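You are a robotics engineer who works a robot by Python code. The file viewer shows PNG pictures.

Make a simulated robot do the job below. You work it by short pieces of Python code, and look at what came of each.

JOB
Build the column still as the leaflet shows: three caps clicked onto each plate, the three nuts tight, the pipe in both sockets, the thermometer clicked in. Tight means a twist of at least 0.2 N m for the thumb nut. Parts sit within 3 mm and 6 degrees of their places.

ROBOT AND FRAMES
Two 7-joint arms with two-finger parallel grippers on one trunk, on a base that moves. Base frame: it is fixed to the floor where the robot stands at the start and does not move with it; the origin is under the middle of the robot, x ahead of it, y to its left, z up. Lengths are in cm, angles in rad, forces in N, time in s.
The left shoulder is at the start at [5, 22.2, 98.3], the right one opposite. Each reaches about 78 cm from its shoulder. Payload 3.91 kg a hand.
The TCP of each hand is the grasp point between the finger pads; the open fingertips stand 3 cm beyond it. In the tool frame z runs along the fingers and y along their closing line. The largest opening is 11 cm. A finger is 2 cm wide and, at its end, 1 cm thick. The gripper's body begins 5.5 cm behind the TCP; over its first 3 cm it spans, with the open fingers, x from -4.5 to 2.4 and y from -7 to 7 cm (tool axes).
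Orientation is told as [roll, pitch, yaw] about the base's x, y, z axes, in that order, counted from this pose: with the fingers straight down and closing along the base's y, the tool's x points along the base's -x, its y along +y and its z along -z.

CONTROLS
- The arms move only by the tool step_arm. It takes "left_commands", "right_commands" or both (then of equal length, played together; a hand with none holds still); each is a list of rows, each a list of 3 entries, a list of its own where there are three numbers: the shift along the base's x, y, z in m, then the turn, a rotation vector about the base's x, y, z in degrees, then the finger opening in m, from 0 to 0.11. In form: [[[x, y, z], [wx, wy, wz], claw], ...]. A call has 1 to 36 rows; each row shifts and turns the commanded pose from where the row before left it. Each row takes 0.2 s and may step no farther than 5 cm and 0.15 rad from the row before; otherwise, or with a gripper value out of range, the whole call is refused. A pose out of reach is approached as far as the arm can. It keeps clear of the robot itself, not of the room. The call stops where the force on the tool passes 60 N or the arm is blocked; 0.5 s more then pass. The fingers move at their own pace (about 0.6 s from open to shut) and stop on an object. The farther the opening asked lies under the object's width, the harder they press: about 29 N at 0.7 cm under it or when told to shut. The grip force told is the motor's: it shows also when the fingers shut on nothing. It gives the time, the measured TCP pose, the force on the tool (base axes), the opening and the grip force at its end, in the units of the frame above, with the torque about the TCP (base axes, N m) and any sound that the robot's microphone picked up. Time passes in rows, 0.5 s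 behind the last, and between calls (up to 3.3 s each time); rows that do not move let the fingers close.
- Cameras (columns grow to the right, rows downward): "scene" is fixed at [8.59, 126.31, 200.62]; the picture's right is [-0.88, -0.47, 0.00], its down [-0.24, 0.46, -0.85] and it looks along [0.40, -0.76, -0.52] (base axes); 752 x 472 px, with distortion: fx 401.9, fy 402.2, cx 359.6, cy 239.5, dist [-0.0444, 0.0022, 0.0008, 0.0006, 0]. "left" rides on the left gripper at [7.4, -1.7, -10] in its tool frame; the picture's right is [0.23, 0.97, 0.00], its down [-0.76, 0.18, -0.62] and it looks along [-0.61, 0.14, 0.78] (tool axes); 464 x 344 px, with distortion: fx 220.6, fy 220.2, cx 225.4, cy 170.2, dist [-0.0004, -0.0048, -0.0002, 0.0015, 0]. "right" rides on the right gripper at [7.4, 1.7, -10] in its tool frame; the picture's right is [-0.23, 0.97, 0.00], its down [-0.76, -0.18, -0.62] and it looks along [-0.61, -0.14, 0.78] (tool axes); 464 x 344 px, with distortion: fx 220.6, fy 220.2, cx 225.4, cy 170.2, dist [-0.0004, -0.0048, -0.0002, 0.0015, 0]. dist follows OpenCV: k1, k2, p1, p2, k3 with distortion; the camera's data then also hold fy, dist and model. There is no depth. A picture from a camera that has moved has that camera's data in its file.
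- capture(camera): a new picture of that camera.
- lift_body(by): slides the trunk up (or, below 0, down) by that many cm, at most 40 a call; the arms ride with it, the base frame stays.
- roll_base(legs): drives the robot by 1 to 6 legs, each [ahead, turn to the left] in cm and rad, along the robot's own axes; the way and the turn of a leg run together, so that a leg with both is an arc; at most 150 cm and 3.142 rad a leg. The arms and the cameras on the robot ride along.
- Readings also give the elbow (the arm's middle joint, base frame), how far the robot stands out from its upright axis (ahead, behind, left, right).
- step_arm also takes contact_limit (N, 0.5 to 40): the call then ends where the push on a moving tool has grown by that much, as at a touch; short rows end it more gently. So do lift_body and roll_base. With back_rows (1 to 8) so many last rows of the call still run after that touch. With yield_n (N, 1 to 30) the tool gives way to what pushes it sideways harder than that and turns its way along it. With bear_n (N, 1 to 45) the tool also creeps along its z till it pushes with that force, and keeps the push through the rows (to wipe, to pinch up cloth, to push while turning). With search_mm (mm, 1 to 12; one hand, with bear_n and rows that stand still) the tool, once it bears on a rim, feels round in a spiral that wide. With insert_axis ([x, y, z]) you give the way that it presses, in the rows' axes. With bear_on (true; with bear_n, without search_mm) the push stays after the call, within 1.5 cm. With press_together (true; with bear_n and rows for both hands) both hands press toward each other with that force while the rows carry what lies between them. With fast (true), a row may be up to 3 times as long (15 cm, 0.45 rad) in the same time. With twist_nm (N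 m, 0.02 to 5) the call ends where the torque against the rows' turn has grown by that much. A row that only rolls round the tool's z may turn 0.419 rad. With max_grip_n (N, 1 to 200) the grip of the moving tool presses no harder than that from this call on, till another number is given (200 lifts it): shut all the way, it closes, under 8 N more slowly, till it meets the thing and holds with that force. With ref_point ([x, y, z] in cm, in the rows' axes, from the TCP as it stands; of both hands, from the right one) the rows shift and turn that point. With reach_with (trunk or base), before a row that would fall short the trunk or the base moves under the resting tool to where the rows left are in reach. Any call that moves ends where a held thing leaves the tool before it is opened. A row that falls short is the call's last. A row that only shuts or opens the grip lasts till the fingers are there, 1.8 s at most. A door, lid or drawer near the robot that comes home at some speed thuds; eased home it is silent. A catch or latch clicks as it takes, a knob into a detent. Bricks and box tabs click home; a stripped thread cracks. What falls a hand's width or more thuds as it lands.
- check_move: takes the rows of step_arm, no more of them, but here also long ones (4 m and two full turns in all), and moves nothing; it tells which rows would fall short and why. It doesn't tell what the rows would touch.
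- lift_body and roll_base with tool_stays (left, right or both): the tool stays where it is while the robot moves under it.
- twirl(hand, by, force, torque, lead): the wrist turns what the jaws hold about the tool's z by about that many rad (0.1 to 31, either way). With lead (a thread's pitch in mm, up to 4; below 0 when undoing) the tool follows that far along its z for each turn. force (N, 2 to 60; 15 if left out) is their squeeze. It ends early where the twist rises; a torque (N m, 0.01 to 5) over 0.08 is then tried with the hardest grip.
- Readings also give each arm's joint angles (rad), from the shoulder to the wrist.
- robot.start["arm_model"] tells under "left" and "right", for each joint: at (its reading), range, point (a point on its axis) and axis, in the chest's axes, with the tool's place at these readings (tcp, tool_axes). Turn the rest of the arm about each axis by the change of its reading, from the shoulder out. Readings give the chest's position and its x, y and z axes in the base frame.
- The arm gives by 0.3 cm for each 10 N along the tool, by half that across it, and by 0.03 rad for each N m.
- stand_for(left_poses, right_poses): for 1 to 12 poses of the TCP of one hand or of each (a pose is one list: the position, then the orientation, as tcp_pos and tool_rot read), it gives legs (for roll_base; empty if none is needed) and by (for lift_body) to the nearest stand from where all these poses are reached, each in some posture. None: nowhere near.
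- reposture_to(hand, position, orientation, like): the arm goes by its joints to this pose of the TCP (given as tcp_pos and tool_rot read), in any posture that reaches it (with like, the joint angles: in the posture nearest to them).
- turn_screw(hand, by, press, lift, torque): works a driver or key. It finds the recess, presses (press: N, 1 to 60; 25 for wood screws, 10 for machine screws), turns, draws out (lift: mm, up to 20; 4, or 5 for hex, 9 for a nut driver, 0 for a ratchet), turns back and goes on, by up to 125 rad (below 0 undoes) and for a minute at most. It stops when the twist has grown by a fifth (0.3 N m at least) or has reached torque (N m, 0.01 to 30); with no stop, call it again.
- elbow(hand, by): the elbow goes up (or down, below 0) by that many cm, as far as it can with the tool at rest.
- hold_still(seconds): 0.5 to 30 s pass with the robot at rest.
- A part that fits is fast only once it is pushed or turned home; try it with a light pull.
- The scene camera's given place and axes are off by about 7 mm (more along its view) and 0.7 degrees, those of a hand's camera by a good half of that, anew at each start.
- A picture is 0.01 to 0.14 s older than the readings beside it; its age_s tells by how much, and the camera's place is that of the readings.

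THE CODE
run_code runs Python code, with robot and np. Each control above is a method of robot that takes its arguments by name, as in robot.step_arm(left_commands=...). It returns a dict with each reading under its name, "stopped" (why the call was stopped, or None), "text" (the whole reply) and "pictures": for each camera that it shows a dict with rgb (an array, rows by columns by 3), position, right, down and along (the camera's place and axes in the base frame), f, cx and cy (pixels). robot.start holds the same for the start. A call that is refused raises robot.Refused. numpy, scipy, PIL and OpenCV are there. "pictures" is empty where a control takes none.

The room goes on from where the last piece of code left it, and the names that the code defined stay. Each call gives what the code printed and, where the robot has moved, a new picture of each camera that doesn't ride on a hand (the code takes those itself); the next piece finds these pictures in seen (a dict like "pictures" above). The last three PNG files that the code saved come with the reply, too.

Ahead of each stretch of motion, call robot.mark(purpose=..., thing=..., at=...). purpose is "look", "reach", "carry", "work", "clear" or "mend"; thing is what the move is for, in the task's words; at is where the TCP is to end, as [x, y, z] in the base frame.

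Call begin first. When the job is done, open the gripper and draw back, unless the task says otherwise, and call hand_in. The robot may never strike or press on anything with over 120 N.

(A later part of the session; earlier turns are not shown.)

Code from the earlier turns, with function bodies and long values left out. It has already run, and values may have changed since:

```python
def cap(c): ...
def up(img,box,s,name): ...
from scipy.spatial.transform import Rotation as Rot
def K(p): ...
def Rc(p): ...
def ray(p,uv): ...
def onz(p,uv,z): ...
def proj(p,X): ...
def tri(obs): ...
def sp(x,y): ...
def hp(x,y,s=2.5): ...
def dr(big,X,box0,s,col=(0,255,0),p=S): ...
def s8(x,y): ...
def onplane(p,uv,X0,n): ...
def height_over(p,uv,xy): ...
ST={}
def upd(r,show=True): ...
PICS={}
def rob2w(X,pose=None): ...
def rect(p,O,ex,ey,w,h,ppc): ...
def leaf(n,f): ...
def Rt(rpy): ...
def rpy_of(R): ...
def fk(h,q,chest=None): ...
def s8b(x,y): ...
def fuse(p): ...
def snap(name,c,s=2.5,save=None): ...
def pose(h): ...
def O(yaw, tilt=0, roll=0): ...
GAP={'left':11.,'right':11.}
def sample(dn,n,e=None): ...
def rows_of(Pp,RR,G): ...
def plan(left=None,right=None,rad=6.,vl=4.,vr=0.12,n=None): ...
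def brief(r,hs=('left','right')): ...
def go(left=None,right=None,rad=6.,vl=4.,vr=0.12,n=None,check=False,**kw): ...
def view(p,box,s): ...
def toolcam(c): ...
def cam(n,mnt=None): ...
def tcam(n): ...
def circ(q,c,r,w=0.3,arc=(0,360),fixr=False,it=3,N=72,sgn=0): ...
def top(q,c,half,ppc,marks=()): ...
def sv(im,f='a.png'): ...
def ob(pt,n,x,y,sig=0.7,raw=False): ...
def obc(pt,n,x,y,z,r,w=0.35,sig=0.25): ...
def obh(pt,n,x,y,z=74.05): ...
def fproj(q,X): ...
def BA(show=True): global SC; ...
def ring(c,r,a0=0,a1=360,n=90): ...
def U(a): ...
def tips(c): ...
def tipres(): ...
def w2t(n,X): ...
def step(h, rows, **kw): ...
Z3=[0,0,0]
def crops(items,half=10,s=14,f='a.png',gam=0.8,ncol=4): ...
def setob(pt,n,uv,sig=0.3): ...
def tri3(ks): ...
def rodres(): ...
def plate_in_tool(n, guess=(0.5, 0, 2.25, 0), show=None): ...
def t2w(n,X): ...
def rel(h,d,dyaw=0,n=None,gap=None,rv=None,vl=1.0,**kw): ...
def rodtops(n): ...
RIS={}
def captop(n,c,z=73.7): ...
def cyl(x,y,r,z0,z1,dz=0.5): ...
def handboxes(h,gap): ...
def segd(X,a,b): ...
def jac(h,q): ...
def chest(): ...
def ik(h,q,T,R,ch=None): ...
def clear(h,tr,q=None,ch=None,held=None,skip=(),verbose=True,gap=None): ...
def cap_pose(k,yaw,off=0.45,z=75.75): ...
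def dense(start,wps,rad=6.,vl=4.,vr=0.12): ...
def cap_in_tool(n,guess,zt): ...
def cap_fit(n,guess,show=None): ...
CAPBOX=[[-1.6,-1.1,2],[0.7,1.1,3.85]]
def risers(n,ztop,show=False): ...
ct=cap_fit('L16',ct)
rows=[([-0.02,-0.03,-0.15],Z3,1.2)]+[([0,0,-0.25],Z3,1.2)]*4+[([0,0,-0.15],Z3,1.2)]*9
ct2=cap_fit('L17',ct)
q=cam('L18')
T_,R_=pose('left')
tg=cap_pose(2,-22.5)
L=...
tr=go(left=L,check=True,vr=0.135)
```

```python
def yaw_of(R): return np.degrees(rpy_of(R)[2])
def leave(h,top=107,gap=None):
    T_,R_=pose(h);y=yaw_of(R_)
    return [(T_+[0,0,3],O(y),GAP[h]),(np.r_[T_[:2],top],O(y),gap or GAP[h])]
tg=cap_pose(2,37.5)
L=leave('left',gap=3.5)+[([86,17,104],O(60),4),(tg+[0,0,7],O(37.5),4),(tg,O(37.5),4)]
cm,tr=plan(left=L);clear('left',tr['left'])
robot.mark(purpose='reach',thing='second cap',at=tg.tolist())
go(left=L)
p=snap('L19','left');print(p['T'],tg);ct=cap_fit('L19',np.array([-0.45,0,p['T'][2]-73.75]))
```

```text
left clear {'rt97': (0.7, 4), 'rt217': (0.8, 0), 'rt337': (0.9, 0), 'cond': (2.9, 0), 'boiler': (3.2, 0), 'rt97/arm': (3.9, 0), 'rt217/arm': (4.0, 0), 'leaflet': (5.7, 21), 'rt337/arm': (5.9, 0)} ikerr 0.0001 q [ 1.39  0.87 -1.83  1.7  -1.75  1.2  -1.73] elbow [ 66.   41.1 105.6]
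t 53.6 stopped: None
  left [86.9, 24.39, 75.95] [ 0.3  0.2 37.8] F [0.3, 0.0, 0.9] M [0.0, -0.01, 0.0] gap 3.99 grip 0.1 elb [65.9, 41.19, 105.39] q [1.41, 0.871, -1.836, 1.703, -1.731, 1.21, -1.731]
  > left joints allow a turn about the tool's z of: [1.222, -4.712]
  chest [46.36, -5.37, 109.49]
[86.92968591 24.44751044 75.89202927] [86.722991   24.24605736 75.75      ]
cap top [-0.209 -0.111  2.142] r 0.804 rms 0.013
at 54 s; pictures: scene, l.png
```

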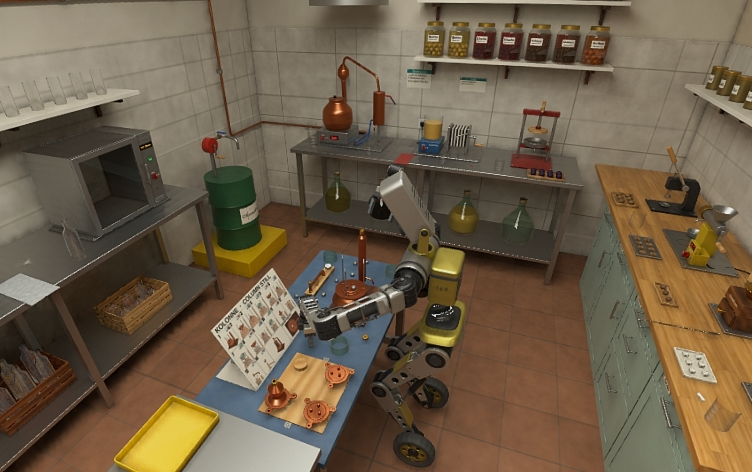

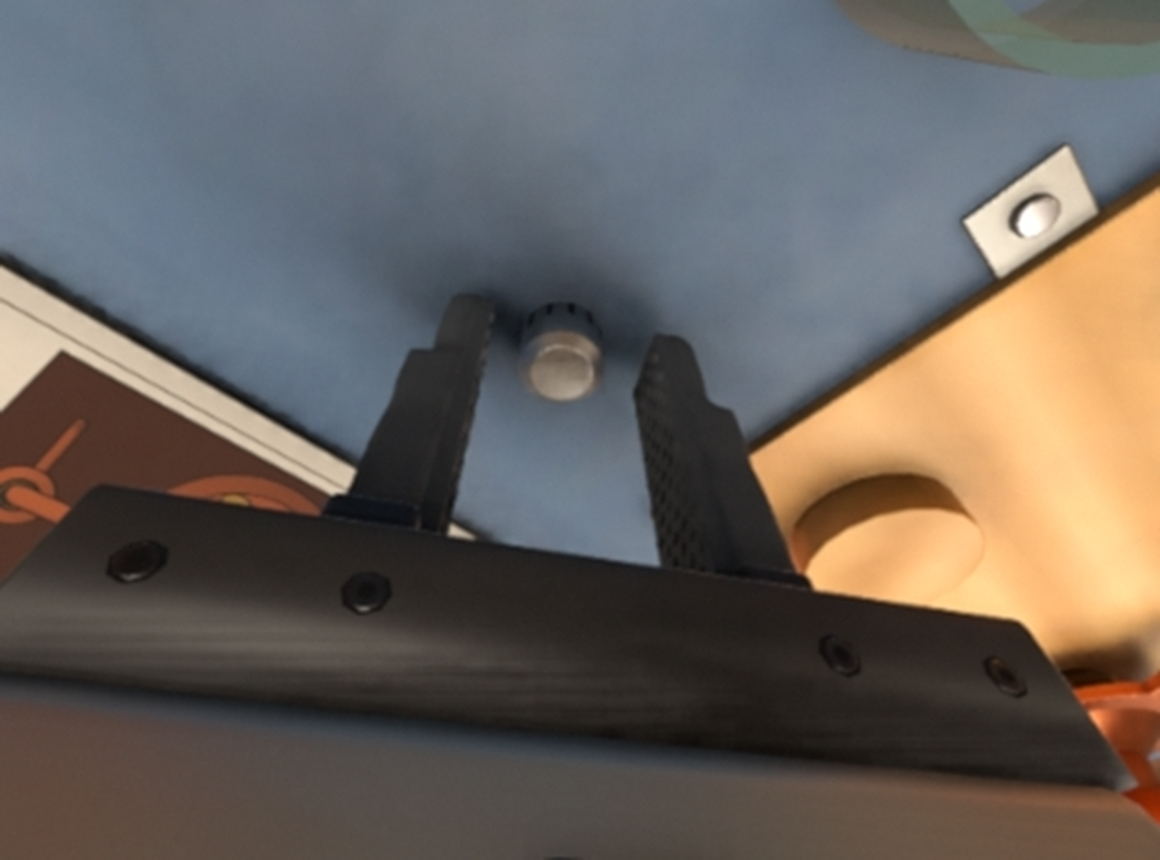

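```python
def close_on(h,ct,want,thing,g1=2.8,g2=1.2,N=30,level=True):
    T_,R_=pose(h);d=R_@(np.array(ct)-want)
    rv=np.degrees(Rot.from_matrix(O(yaw_of(R_))@R_.T).as_rotvec()) if level else Z3
    robot.mark(purpose='reach',thing=thing,at=(T_+d).tolist())
    return step(h,[(d,rv,g1),(Z3,Z3,g2),(Z3,Z3,g2)],max_grip_n=N)
close_on('left',ct,[-0.42,0,1.92],'second cap')
p=snap('L20','left',save=False);ct=cap_fit('L20',np.array([-0.42,0,p['T'][2]-73.75]),'a.png')
CAPH=1.83
def over(ris,yaw,ct,ztop,gap=0.6):
    tg=np.array(ris)-O(yaw)@np.r_[ct[:2],0];tg[2]=ztop+ct[2]+CAPH+gap;return tg
tg=over(RIS[37.5],-22.5,ct,86.34);T_,R_=pose('left')
L=[(T_+[0,0,8],O(37.5)),([86.3,17,106],O(5)),(np.r_[tg[:2],108],O(-22.5)),(tg,O(-22.5))]
cm,tr=plan(left=L,rad=7);clear('left',tr['left'],held=CAPBOX,gap=2.2);print(tg)
```

```text
t 54.5 stopped: None
  left [86.81, 23.98, 75.88] [-0.3 -0.3 37.8] F [0.2, 0.3, 2.0] M [0.04, 0.0, -0.02] gap 2.1 grip 25.0 elb [65.87, 41.41, 105.6] q [1.407, 0.873, -1.836, 1.717, -1.747, 1.197, -1.716]
  > left_mean force: [-0.03, 1.04, 2.49]
  > right_mean force: [-0.06, -0.17, -0.36]
  > left joints allow a turn about the tool's z of: [1.222, -4.712]
  chest [46.35, -5.37, 109.49]
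cap top [-0.296 -0.016  2.064] r 0.791 rms 0.015
left clear {'rt337': (0.5, 18), 'rt97': (1.0, 20), 'rt217': (1.0, 18), 'boiler': (4.8, 20), 'rt97/arm': (5.3, 20)} ikerr 0.0001 q [ 1.68  0.23 -1.68  1.78 -1.48  1.47 -2.12] elbow [ 77.   25.7 112.6]
[83.50744391 -2.25459016 90.83352724]
at 55 s; pictures: scene, a.png
```

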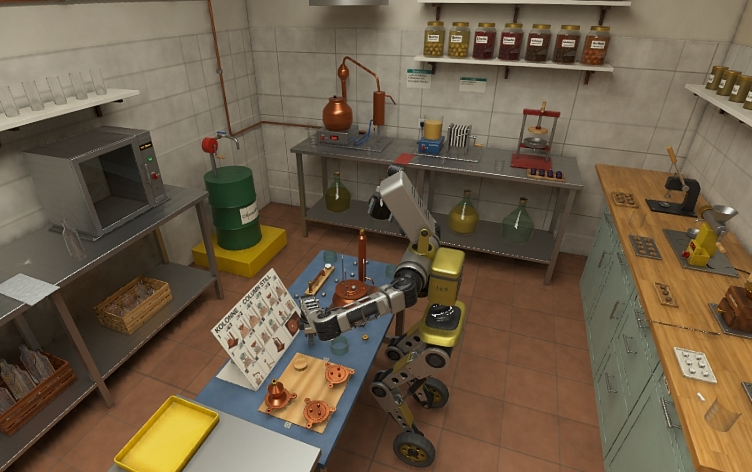

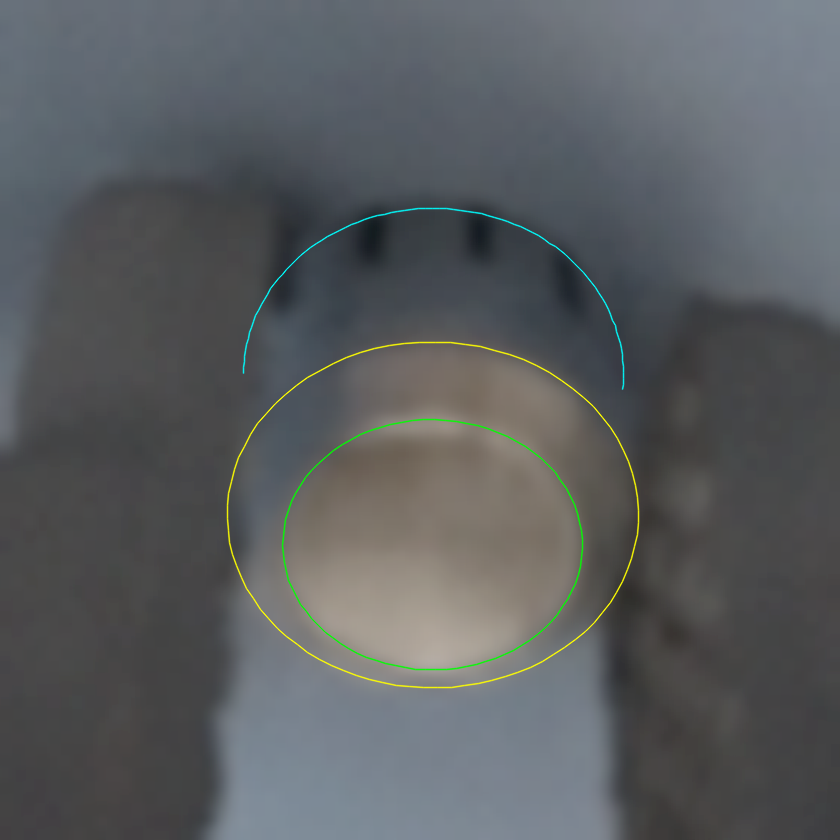

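```python
robot.mark(purpose='carry',thing='second cap',at=tg.tolist())
L[-1]=(np.r_[tg[:2],96.3],O(-22.5))
go(left=L,rad=7)
snap('L21','left',save=False)
f=risers('L21',86.34);ct=cap_fit('L21',ct);print('cap w',t2w('L21',ct).round(3),RIS[37.5].round(3))
sv(view(PICS['L21'],(150,40,310,200),6),'l.png')
```

```text
t 58.6 stopped: None
  left [83.27, -2.3, 96.06] [  0.2   0.1 -22.6] F [0.8, 0.7, 0.1] M [0.0, -0.01, 0.0] gap 2.1 grip 25.0 elb [76.77, 25.48, 115.57] q [1.758, 0.232, -1.606, 1.77, -1.391, 1.543, -2.129]
  > left joints allow a turn about the tool's z of: [0.873, -5.76]
  chest [46.44, -5.38, 110.22]
 riser 277.5 [-0.115  0.117  0.   ] r 0.351 rms 0.008
 riser 37.5 [-0.115  0.104  0.   ] r 0.354 rms 0.012
 riser 157.5 [-0.298 -0.016  0.   ] r 0.474 rms 0.028
cap top [-0.4   -0.026  2.064] r 0.827 rms 0.026
cap w [83.701 -2.427 94.065] [83.775 -2.382 86.34 ]
at 59 s; pictures: scene, l.png
```

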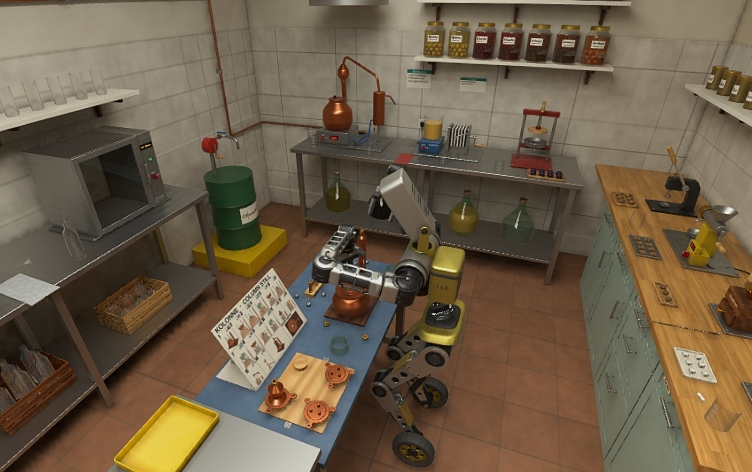

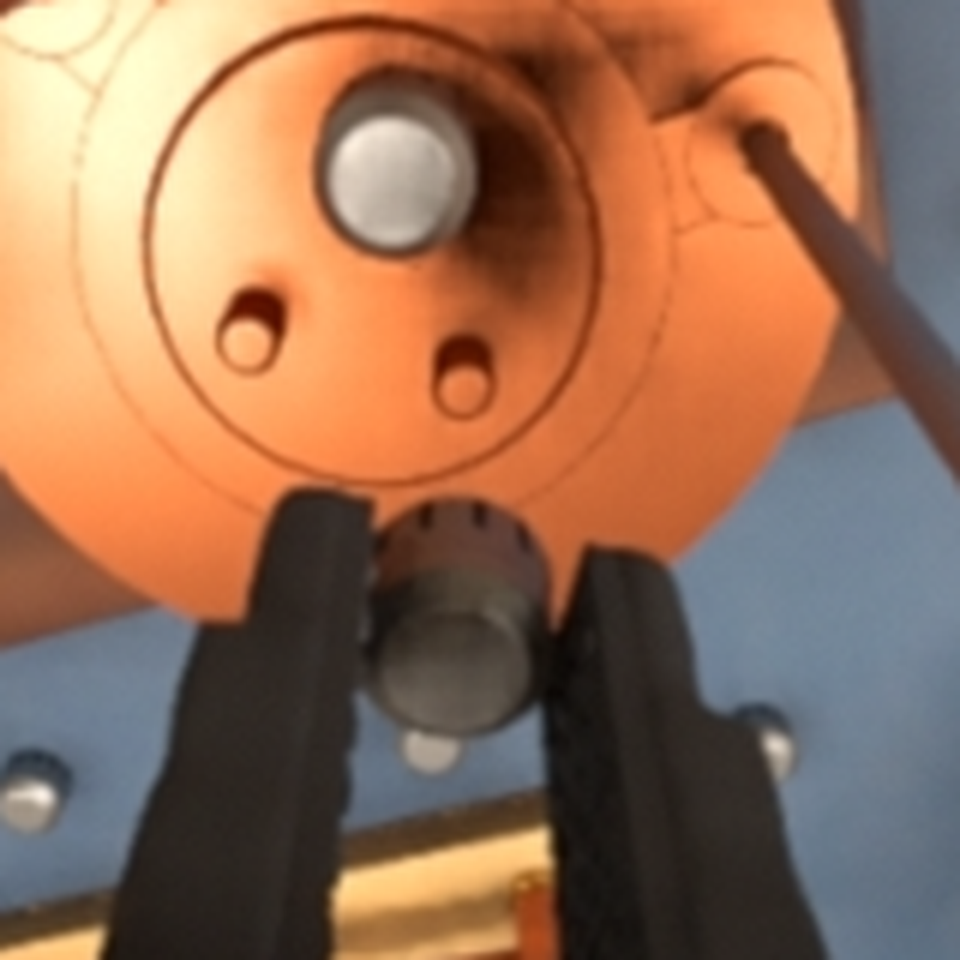

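```python
def cap_bot(n,ct):
    q=tcam(n);f=circ(q,[ct[0],0,ct[2]+CAPH],1.1,0.25,arc=(-65,45),fixr=True,sgn=0,N=40);return f[0],f[2]
print(cap_bot('L15',[-0.34,-0.03,2.014]),cap_bot('L16',[-0.34,-0.03,2.014]),cap_bot('L21',[-0.3,0,2.064]))
ct=np.array([-0.30,-0.025,2.064])
d=f[37.5][0]-t2w('L21',ct);dz=t2w('L21',ct)[2]-CAPH-86.34-0.45;print(d,dz)
rel('left',[d[0],d[1],-dz],vl=0.6,contact_limit=6)
snap('L22','left',save=False)
f=risers('L22',86.34);print(cap_bot('L22',ct));print('cap w',t2w('L22',ct).round(3),RIS[37.5].round(3))
g=circ(cam('L22'),np.r_[RIS[157.5][:2],87.02],0.81,0.25);print('cap157',(g[0]-RIS[157.5]).round(3),g[1:3])
sv(view(PICS['L22'],(150,40,310,200),6),'l.png')
```

```text
(array([-0.34112592, -0.02931236,  3.844     ]), 0.00856759234545328) (array([-0.3275431, -0.0175247,  3.844    ]), 0.018276669229572624) (array([-0.30494117, -0.02397786,  3.894     ]), 0.005631687862451789)
[ 0.05061138  0.10962093 -7.72445361] 5.444453613414967
t 61.3 stopped: None
  left [83.36, -1.99, 90.87] [  0.2   0.1 -22.6] F [0.7, 0.1, -0.3] M [-0.02, 0.0, 0.02] gap 2.1 grip 25.4 elb [76.73, 26.03, 112.69] q [1.669, 0.236, -1.684, 1.787, -1.497, 1.464, -2.121]
  > left joints allow a turn about the tool's z of: [0.873, -5.76]
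  chest [46.45, -5.38, 110.22]
 riser 277.5 [-0.109  0.086  0.   ] r 0.357 rms 0.006
 riser 37.5 [0.083 0.103 0.   ] r 0.379 rms 0.019
 riser 157.5 [0.27  0.218 0.   ] r 0.242 rms 0.012
(array([-0.27334226, -0.01596923,  3.894     ]), 0.01958842315604544)
cap w [83.678 -2.109 88.771] [83.775 -2.382 86.34 ]
cap157 [-0.09   0.054  0.68 ] (np.float64(0.791235729192769), 0.006258580593306689)
at 61 s; pictures: scene, l.png
```

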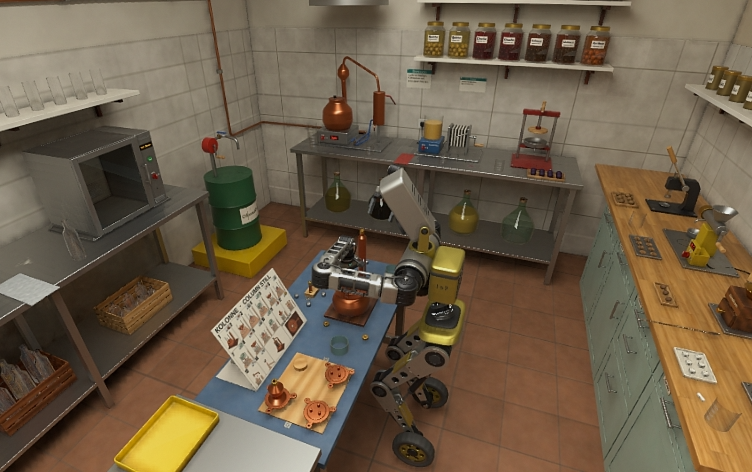

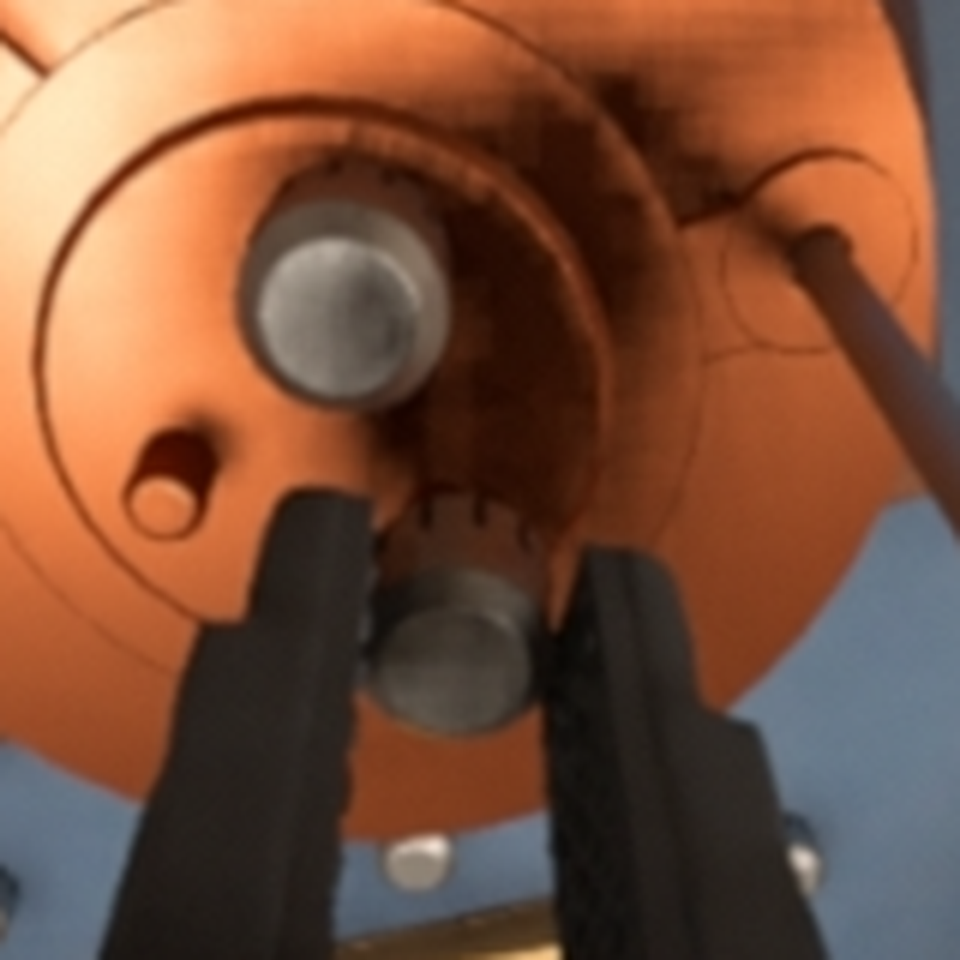

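```python
def plate_off(n,ztop,bare=(),capped=()):
    q=cam(n);ds=[]
    for a in bare:
        c=np.r_[RIS[a][:2],ztop];f=circ(q,c,0.35,0.22,sgn=-1);f=circ(q,f[0],0.35,0.12,sgn=-1);ds.append((f[0]-c)[:2]);print(' riser',a,ds[-1].round(3),round(f[1],3),round(f[2],3))
    for a in capped:
        c=np.r_[RIS[a][:2],ztop+0.68];f=circ(q,c,0.8,0.22);f=circ(q,f[0],0.8,0.12);ds.append((f[0]-c)[:2]);print(' cap',a,ds[-1].round(3),round(f[1],3),round(f[2],3))
    return np.array(ds)
def cap_err(n,ct,a,ztop,bare=(),capped=()):
    ds=plate_off(n,ztop,bare,capped);cw=t2w(n,ct);e=RIS[a][:2]+np.median(ds,0)-cw[:2];print(' err',e.round(3),'height over riser',round(cw[2]-CAPH-ztop,2));return e,cw[2]-CAPH-ztop
def press(h,e,travel,gap=1.2,lim=18):
    n1=max(1,int((travel-0.9)/0.25));s1=(travel-0.9-0.15)/n1
    return step(h,[([e[0],e[1],-0.15],Z3,gap)]+[([0,0,-s1],Z3,gap)]*n1+[([0,0,-0.15],Z3,gap)]*6,contact_limit=lim)
step('left',[([-0.005,-0.12,-0.15],Z3,1.2),([-0.005,-0.07,-0.15],Z3,1.2)])
snap('L23','left',save=False);e,hh=cap_err('L23',ct,37.5,86.34,[277.5],[157.5])
if np.linalg.norm(e)<0.09:
    robot.mark(purpose='work',thing='second cap',at=[83.45,-2.25,88.9])
    press('left',e,hh+1.15+0.55)
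    snap('L24','left',save=False);plate_off('L24',86.34,[277.5],[157.5,37.5]);sv(view(PICS['L24'],(150,40,310,200),6),'l.png')
```

```text
t 62.0 stopped: None
  left [83.3, -2.34, 90.53] [  0.2   0.1 -22.6] F [-0.3, -0.2, -0.1] M [-0.01, 0.01, -0.02] gap 2.1 grip 25.8 elb [77.2, 25.58, 112.8] q [1.663, 0.229, -1.686, 1.785, -1.503, 1.461, -2.114]
  > left joints allow a turn about the tool's z of: [0.873, -5.76]
  chest [46.44, -5.39, 110.22]
 riser 277.5 [-0.038 -0.002] 0.364 0.006
 cap 157.5 [-0.026 -0.021] 0.792 0.007
 err [0.083 0.046] height over riser 0.38
at 62 s; pictures: scene
```

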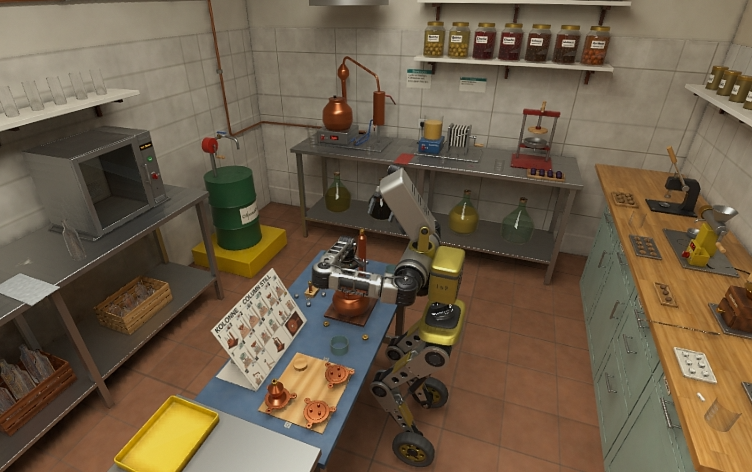

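```python
robot.mark(purpose='work',thing='second cap',at=[83.45,-2.25,88.9])
press('left',e*0.7,0.32+1.15+0.55)
snap('L24','left',save=False);plate_off('L24',86.34,[277.5],[157.5,37.5]);sv(view(PICS['L24'],(150,40,310,200),6),'l.png')
```

```text
t 64.4 stopped: None
  left [83.41, -2.2, 89.1] [  0.1  -0.2 -22.5] F [-1.2, 1.4, 11.8] M [-0.01, -0.01, -0.01] gap 2.1 grip 25.7 elb [77.25, 25.63, 111.65] q [1.635, 0.229, -1.71, 1.78, -1.538, 1.436, -2.115]
  > left joints allow a turn about the tool's z of: [0.873, -5.061]
  > heard: snap
  chest [46.34, -5.52, 110.15]
 riser 277.5 [-0.055  0.054] 0.362 0.008
 cap 157.5 [-0.05   0.033] 0.792 0.009
 cap 37.5 [-0.042  0.089] 0.799 0.01
at 64 s; pictures: scene, l.png
```

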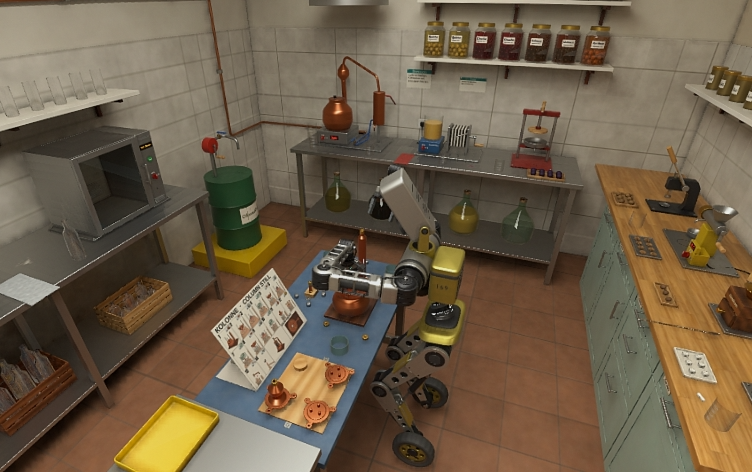

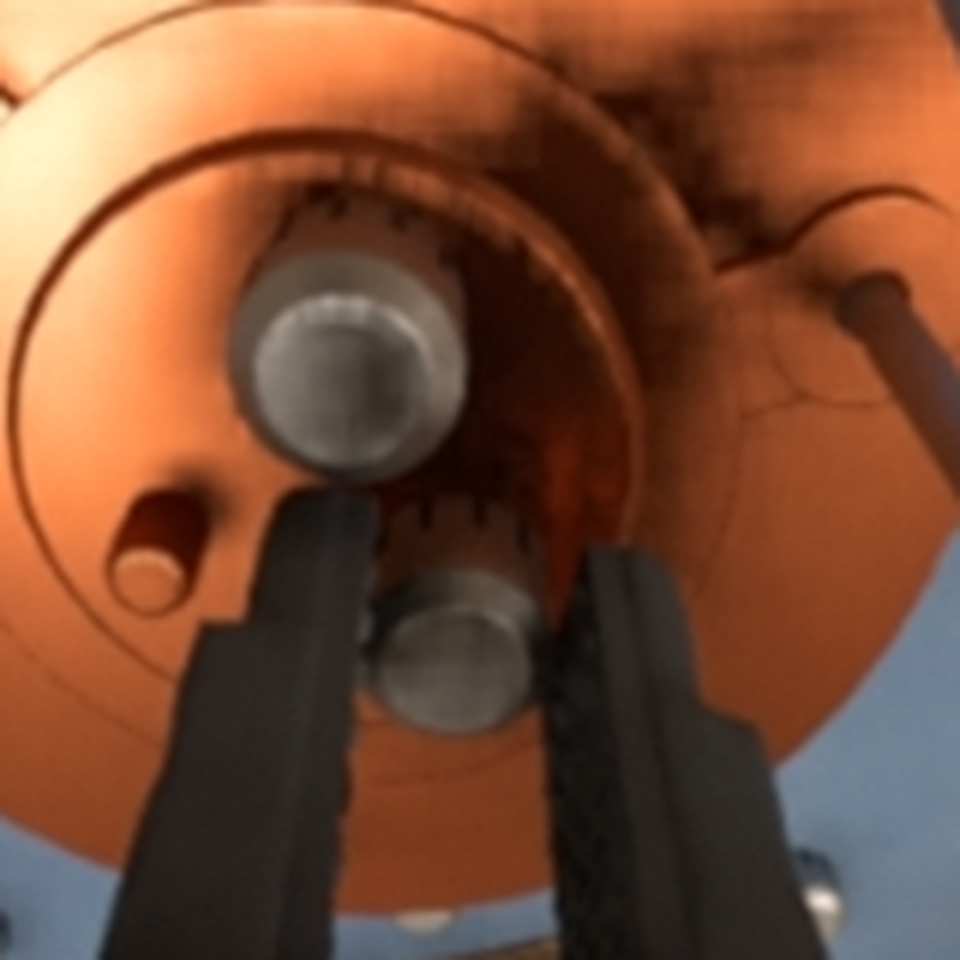

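```python
tg=cap_pose(3,0,z=76.05)
T_,R_=pose('left')
L=leave('left',gap=3.5)+[([97,4,104],O(-8),4),(tg+[0,0,9],O(0),4),(tg,O(0),4)]
GAP['left']=2.8;L[0]=(L[0][0],L[0][1],2.8)
tr=go(left=L,check=True);q=clear('left',tr['left']);GAP['left']=1.2
print(tr['left'][0].round(1).tolist())
```

```text
20 rows: every row is in reach
left clear {'rt337': (0.6, 0), 'rt97': (0.9, 4), 'rt217': (0.9, 0), 'boiler': (2.0, 19), 'rt97/arm': (3.6, 0), 'leaflet': (3.9, 19), 'pipe': (4.4, 19), 'rt337/arm': (4.9, 0)} ikerr 0.0001 q [ 1.35 -0.04 -1.77  0.67 -1.56  1.28 -2.54] elbow [ 77.5  17.8 103.3]
[[83.5, -2.2, 89.1], [83.5, -2.2, 89.6], [83.5, -2.2, 90.7], [83.5, -2.2, 92.3], [83.5, -2.2, 94.2], [83.5, -2.2, 96.1], [83.5, -2.2, 98.5], [83.5, -2.1, 101.9], [84.9, -1.5, 105.3], [88.2, 0.0, 105.9], [91.6, 1.6, 105.2], [94.9, 2.9, 103.8], [97.3, 3.8, 101.1], [98.5, 3.9, 97.5], [99.4, 3.9, 93.8], [100.3, 3.9, 90.1], [100.9, 3.8, 86.3], [101.3, 3.8, 82.6], [101.4, 3.8, 79.3], [101.4, 3.8, 77.1], [101.4, 3.8, 76.0]]
at 64 s; pictures: scene
```

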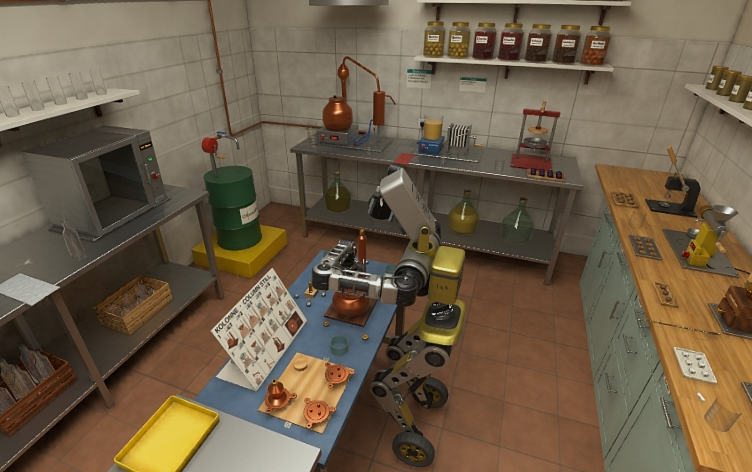

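```python
def mk(rows): return [[(np.array(a,float)/100).tolist(),[float(v) for v in b],float(g)/100] for a,b,g in rows]
def go1(h,wps,pre=(),rad=6.,vl=4.,vr=0.12,held=None,gap=None,skip=(),minclear=0.35,**kw):
    if pre: GAP[h]=pre[-1][2]
    cm,tr=plan(**{h:wps},rad=rad,vl=vl,vr=vr);clear(h,tr[h],held=held,gap=gap,skip=skip)
    rows=mk(pre)+cm[h+'_commands']
    for a in range(0,len(rows),36):
        r=upd(robot.step_arm(**{h+'_commands':rows[a:a+36]},**kw),False)
        if r['stopped']: break
    GAP[h]=float(tr[h][2][-1]);brief(r,(h,));return r
def unload(h,g):
    F=np.array(ST[h+'_wrist_force']);return [([0,0,max(0,F[2])*0.03],Z3,GAP[h]),(Z3,Z3,g),(Z3,Z3,g)]
tg=cap_pose(3,-10,z=76.0);pre=unload('left',2.8);GAP['left']=2.8
L=leave('left',gap=3.5)+[([97,4.5,104],O(-14),4),(tg+[0,0,9],O(-10),4),(tg,O(-10),4)]
robot.mark(purpose='reach',thing='third cap',at=tg.tolist())
go1('left',L,pre)
p=snap('L25','left');print(p['T'],tg);ct=cap_fit('L25',np.array([-0.45,0,p['T'][2]-73.75]));print(cap_bot('L25',ct))
```

```text
left clear {'rt337': (0.6, 0), 'rt97': (0.9, 4), 'rt217': (0.9, 0), 'boiler': (2.4, 19), 'rt97/arm': (3.6, 0), 'leaflet': (3.7, 19), 'pipe': (4.4, 19), 'rt337/arm': (4.9, 0)} ikerr 0.0001 q [ 1.34 -0.03 -1.76  0.67 -1.57  1.28 -2.72] elbow [ 77.5  17.8 103.2]
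t 69.9 stopped: None
  left [101.34, 3.58, 75.67] [ 0.   0.5 -9.9] F [-0.9, 0.3, -0.5] M [-0.02, 0.0, 0.04] gap 4.01 grip 0.1 elb [77.59, 17.56, 102.9] q [1.33, -0.051, -1.738, 0.646, -1.592, 1.293, -2.719]
  > left joints allow a turn about the tool's z of: [0.175, -5.585]
  chest [46.48, -5.48, 110.31]
[101.37913728   3.62784645  75.71770951] [101.45683651   3.90814168  76.        ]
cap top [-0.463  0.236  1.968] r 0.809 rms 0.009
(array([-0.49103506,  0.24337976,  3.79770951]), 0.008118234164718649)
at 70 s; pictures: scene, l.png
```

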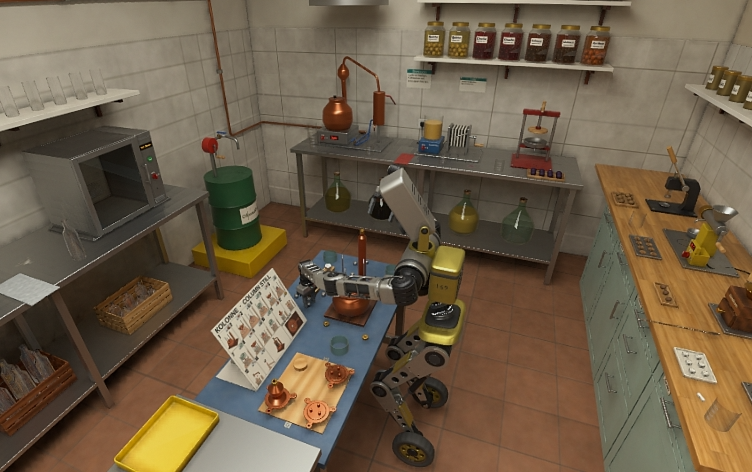

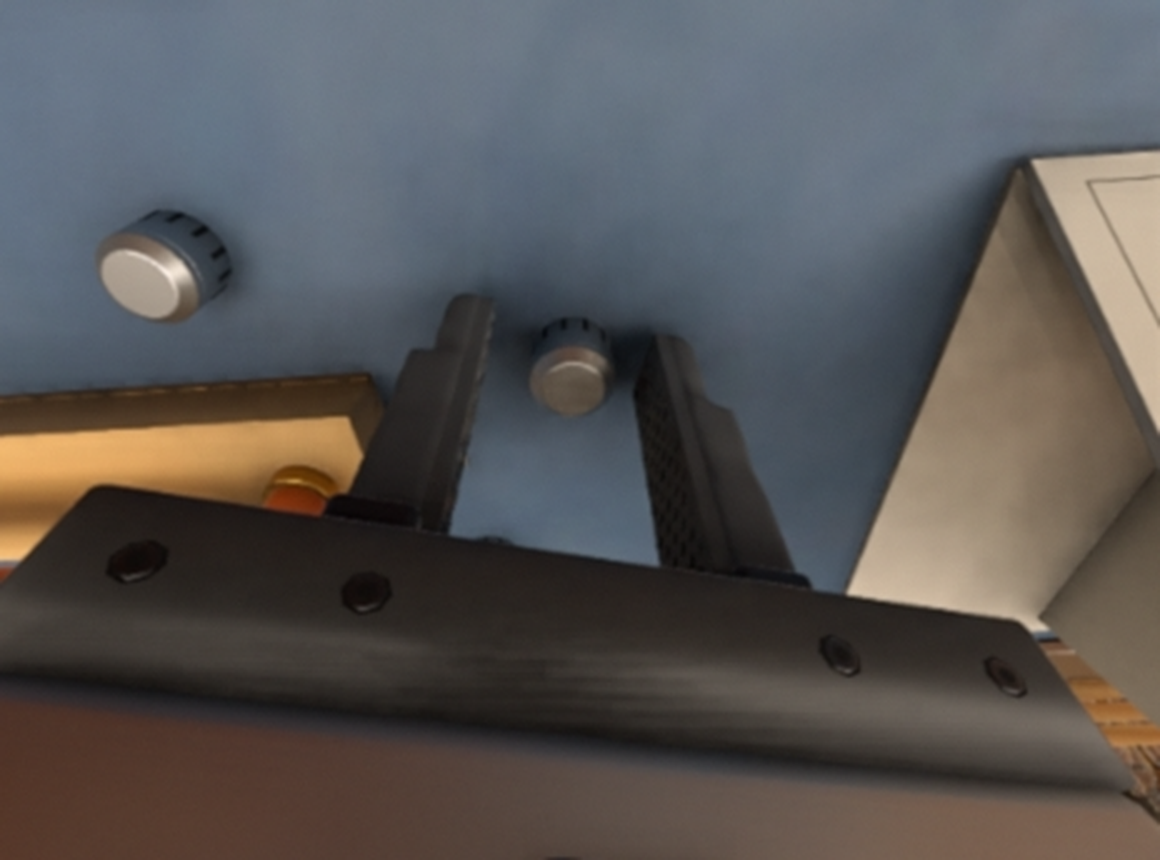

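```python
close_on('left',ct,[-0.42,0,2.27],'third cap')
p=snap('L26','left',save=False);ct=cap_fit('L26',np.array([-0.42,0,p['T'][2]-73.75]),'a.png');print(cap_bot('L26',ct))
if 1.95<ST['left_finger_gap']<2.3:
    tg=over(RIS[277.5],-22.5,ct,86.34);T_,R_=pose('left')
    L=[(T_+[0,0,9],O(-10)),([97,3.5,106],O(-14)),(np.r_[tg[:2],108.5],O(-22.5)),(np.r_[tg[:2],96.4],O(-22.5))]
    robot.mark(purpose='carry',thing='third cap',at=tg.tolist())
    cm,tr=plan(left=L[:-1]+[(tg-[0,0,1.5],O(-22.5))],rad=7);clear('left',tr['left'],held=CAPBOX,gap=2.2)
```

```text
t 70.7 stopped: None
  left [101.6, 3.97, 76.2] [ 0.1 -0.3 -9.8] F [0.4, -0.6, 0.4] M [-0.03, 0.01, 0.01] gap 2.11 grip 26.9 elb [77.51, 17.81, 102.82] q [1.339, -0.03, -1.738, 0.675, -1.597, 1.285, -2.709]
  > left_mean force: [0.54, 0.32, -0.11]
  > right_mean force: [-0.1, -0.27, -0.26]
  > left joints allow a turn about the tool's z of: [0.175, -5.585]
  chest [46.48, -5.47, 110.31]
cap top [-0.647  0.046  2.317] r 0.838 rms 0.017
(array([-5.15526664e-01,  3.85925170e-03,  4.14728023e+00]), 0.013081159302196183)
left clear {'rt217': (0.6, 17), 'rt97': (0.8, 20), 'rt337': (0.9, 20), 'boiler': (2.5, 0), 'leaflet': (3.6, 0), 'pipe': (4.3, 0), 'rt97/arm': (4.4, 20), 'cond': (4.6, 20), 'rt217/arm': (4.8, 20), 'rt337/arm': (5.4, 20)} ikerr 0.0001 q [ 1.63  0.14 -1.69  1.77 -1.53  1.45 -2.04] elbow [ 77.8  23.1 112. ]
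at 71 s; pictures: scene, a.png
```

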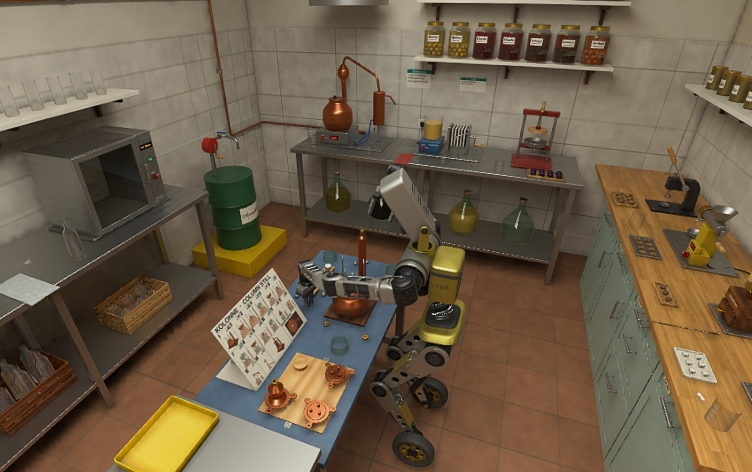

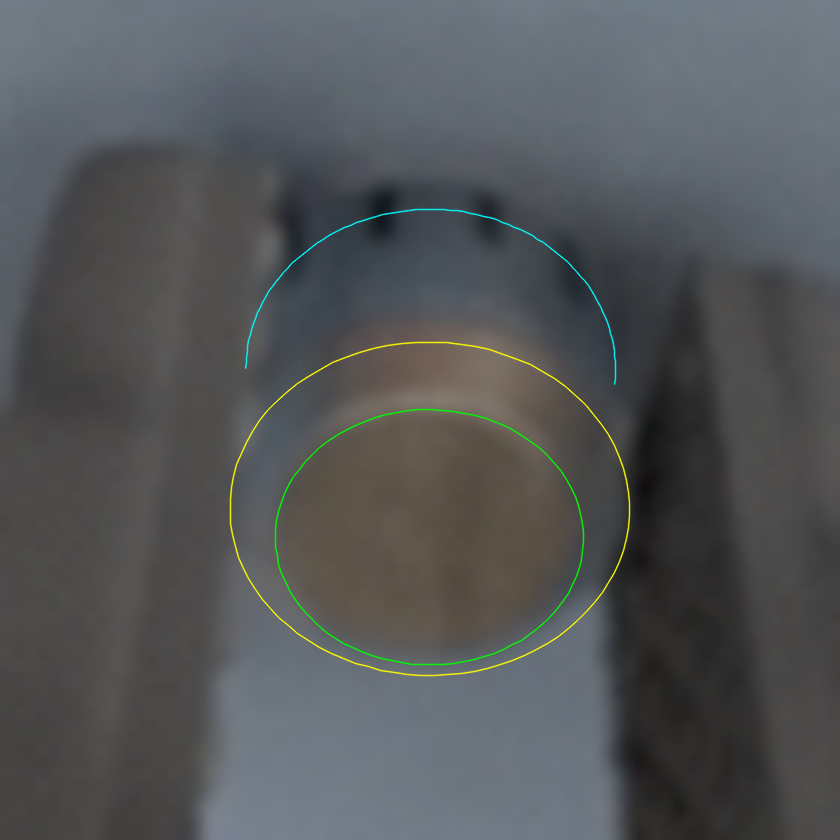

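```python
ct=np.array([-0.515,-0.01,2.32]);tg=over(RIS[277.5],-22.5,ct,86.34)
L=[(T_+[0,0,9],O(-10)),([97,3.5,106],O(-14)),(np.r_[tg[:2],108.5],O(-22.5)),(np.r_[tg[:2],96.6],O(-22.5))]
go1('left',L,rad=7,held=CAPBOX,gap=2.2)
snap('L27','left',save=False);b=cap_bot('L27',ct);print(b)
if b[1]<0.012: ct[:2]=b[0][:2]
e,hh=cap_err('L27',ct,277.5,86.34,[277.5],[157.5,37.5])
sv(view(PICS['L27'],(150,40,310,200),6),'l.png')
```

```text
left clear {'rt217': (1.8, 16), 'rt337': (1.8, 16), 'rt97': (1.9, 16), 'boiler': (2.5, 0), 'leaflet': (3.6, 0), 'pipe': (4.3, 0), 'cond': (4.5, 15)} ikerr 0.0001 q [ 1.75  0.15 -1.57  1.75 -1.4   1.56 -2.06] elbow [ 77.4  23.3 115.5]
t 74.6 stopped: None
  left [81.89, -5.24, 96.68] [ -0.2   0.3 -22.3] F [-0.1, 0.7, -0.1] M [0.0, 0.01, 0.02] gap 2.11 grip 26.6 elb [77.12, 23.1, 116.32] q [1.766, 0.148, -1.59, 1.752, -1.374, 1.546, -2.058]
  > left joints allow a turn about the tool's z of: [0.873, -5.76]
  chest [46.48, -5.48, 110.27]
(array([-0.51888416,  0.01199303,  4.15      ]), 0.009615023368301652)
 riser 277.5 [-0.08   0.065] 0.36 0.005
 cap 157.5 [-0.04   0.045] 0.805 0.007
 cap 37.5 [-0.052  0.037] 0.812 0.006
 err [ 0.041 -0.042] height over riser 6.11
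at 75 s; pictures: scene, l.png
```

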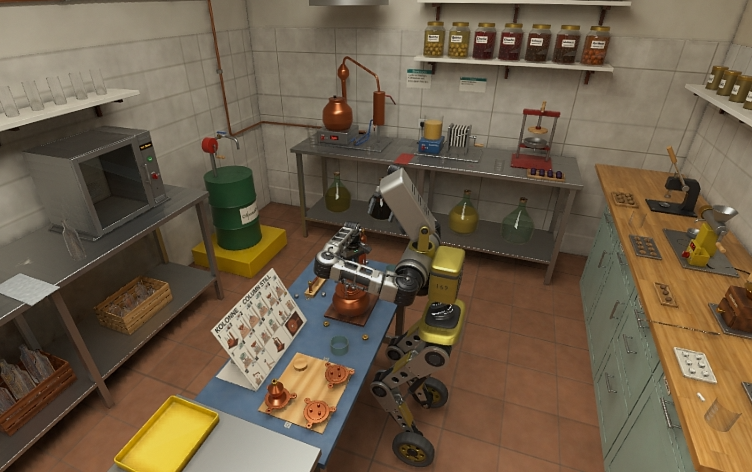

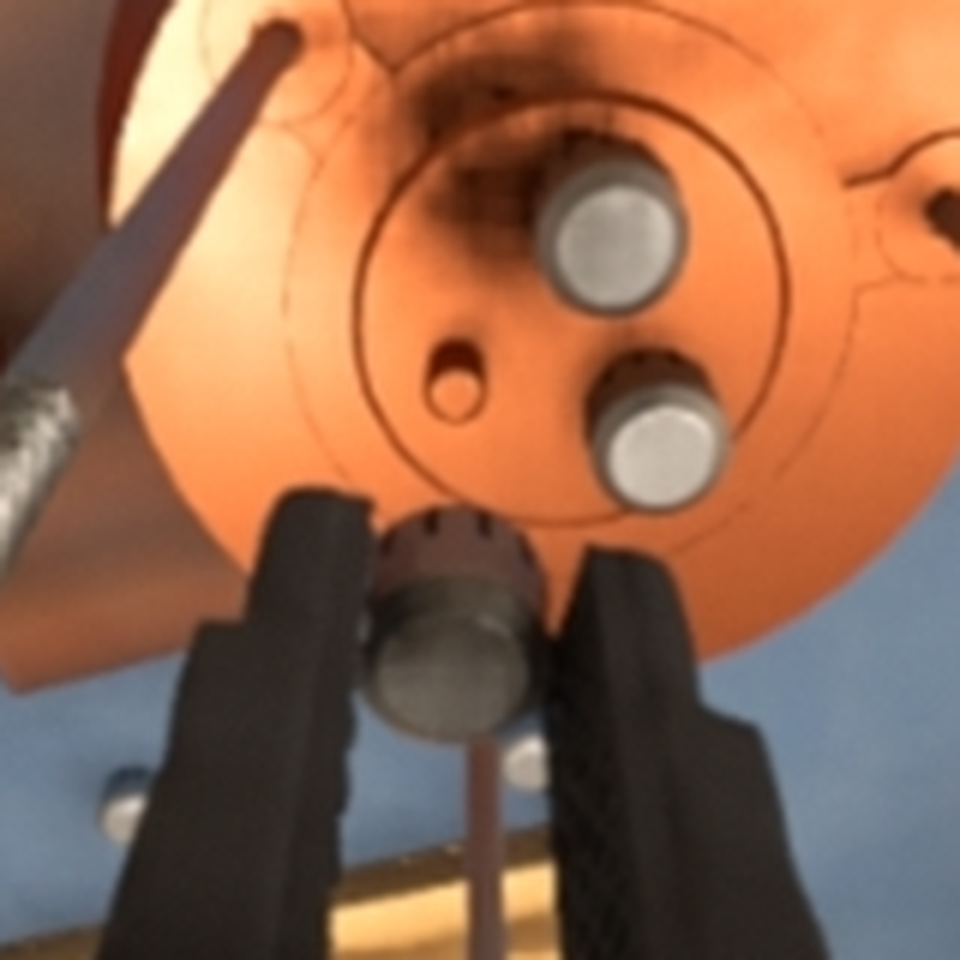

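```python
rel('left',[e[0],e[1]-0.05,-(hh-0.5)],vl=0.6,contact_limit=6)
snap('L28','left',save=False);e,hh=cap_err('L28',ct,277.5,86.34,[],[157.5,37.5])
sv(view(PICS['L28'],(150,40,310,200),6),'l.png')
```

```text
t 77.3 stopped: None
  left [82.03, -5.33, 91.01] [ -0.2   0.3 -22.2] F [-0.3, -1.1, -0.3] M [-0.03, -0.02, -0.02] gap 2.11 grip 26.4 elb [77.53, 23.1, 113.04] q [1.67, 0.136, -1.679, 1.761, -1.485, 1.461, -2.044]
  > left joints allow a turn about the tool's z of: [0.873, -5.76]
  chest [46.49, -5.48, 110.27]
 cap 157.5 [0.055 0.111] 0.794 0.015
 cap 37.5 [0.071 0.044] 0.824 0.02
 err [0.022 0.097] height over riser 0.5
at 77 s; pictures: scene, l.png
```

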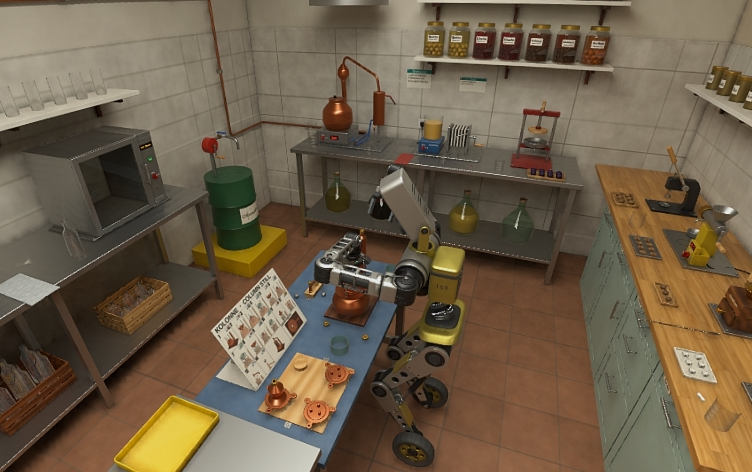

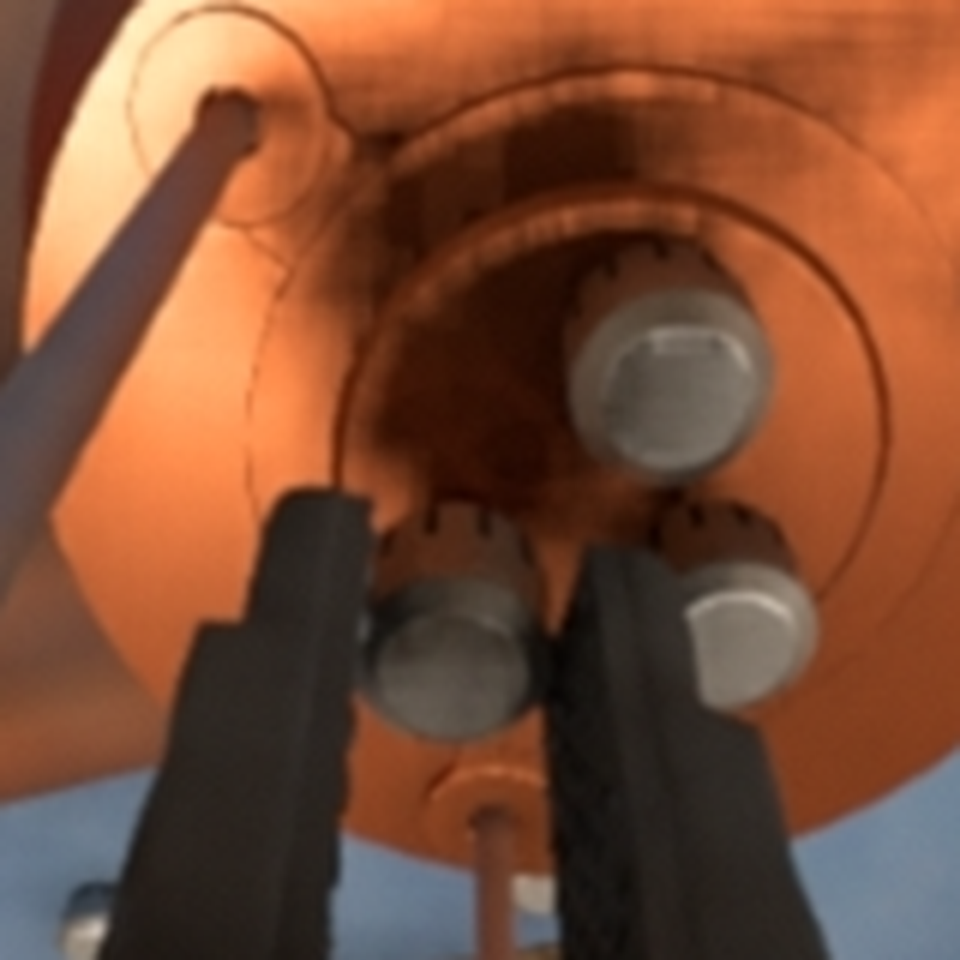

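```python
robot.mark(purpose='carry',thing='third cap',at=[82.05,-5.27,89.85])
r=step('left',[([0.015,0.07,-0.15],Z3,1.2)]+[([0,0,-0.2],Z3,1.2)]*5,contact_limit=5)
snap('L29','left',save=False);sv(view(PICS['L29'],(150,40,310,200),6),'l.png');print(pose('left')[0])
```

```text
t 79.0 stopped: None
  left [82.02, -5.25, 89.92] [ -0.2   0.3 -22.3] F [0.1, -0.7, -0.2] M [0.03, -0.02, 0.05] gap 2.11 grip 26.8 elb [77.71, 23.19, 112.22] q [1.651, 0.138, -1.696, 1.761, -1.508, 1.443, -2.044]
  > left joints allow a turn about the tool's z of: [0.873, -5.061]
  chest [46.48, -5.48, 110.27]
[82.05803374 -5.23470555 89.84457271]
at 79 s; pictures: scene, l.png
```

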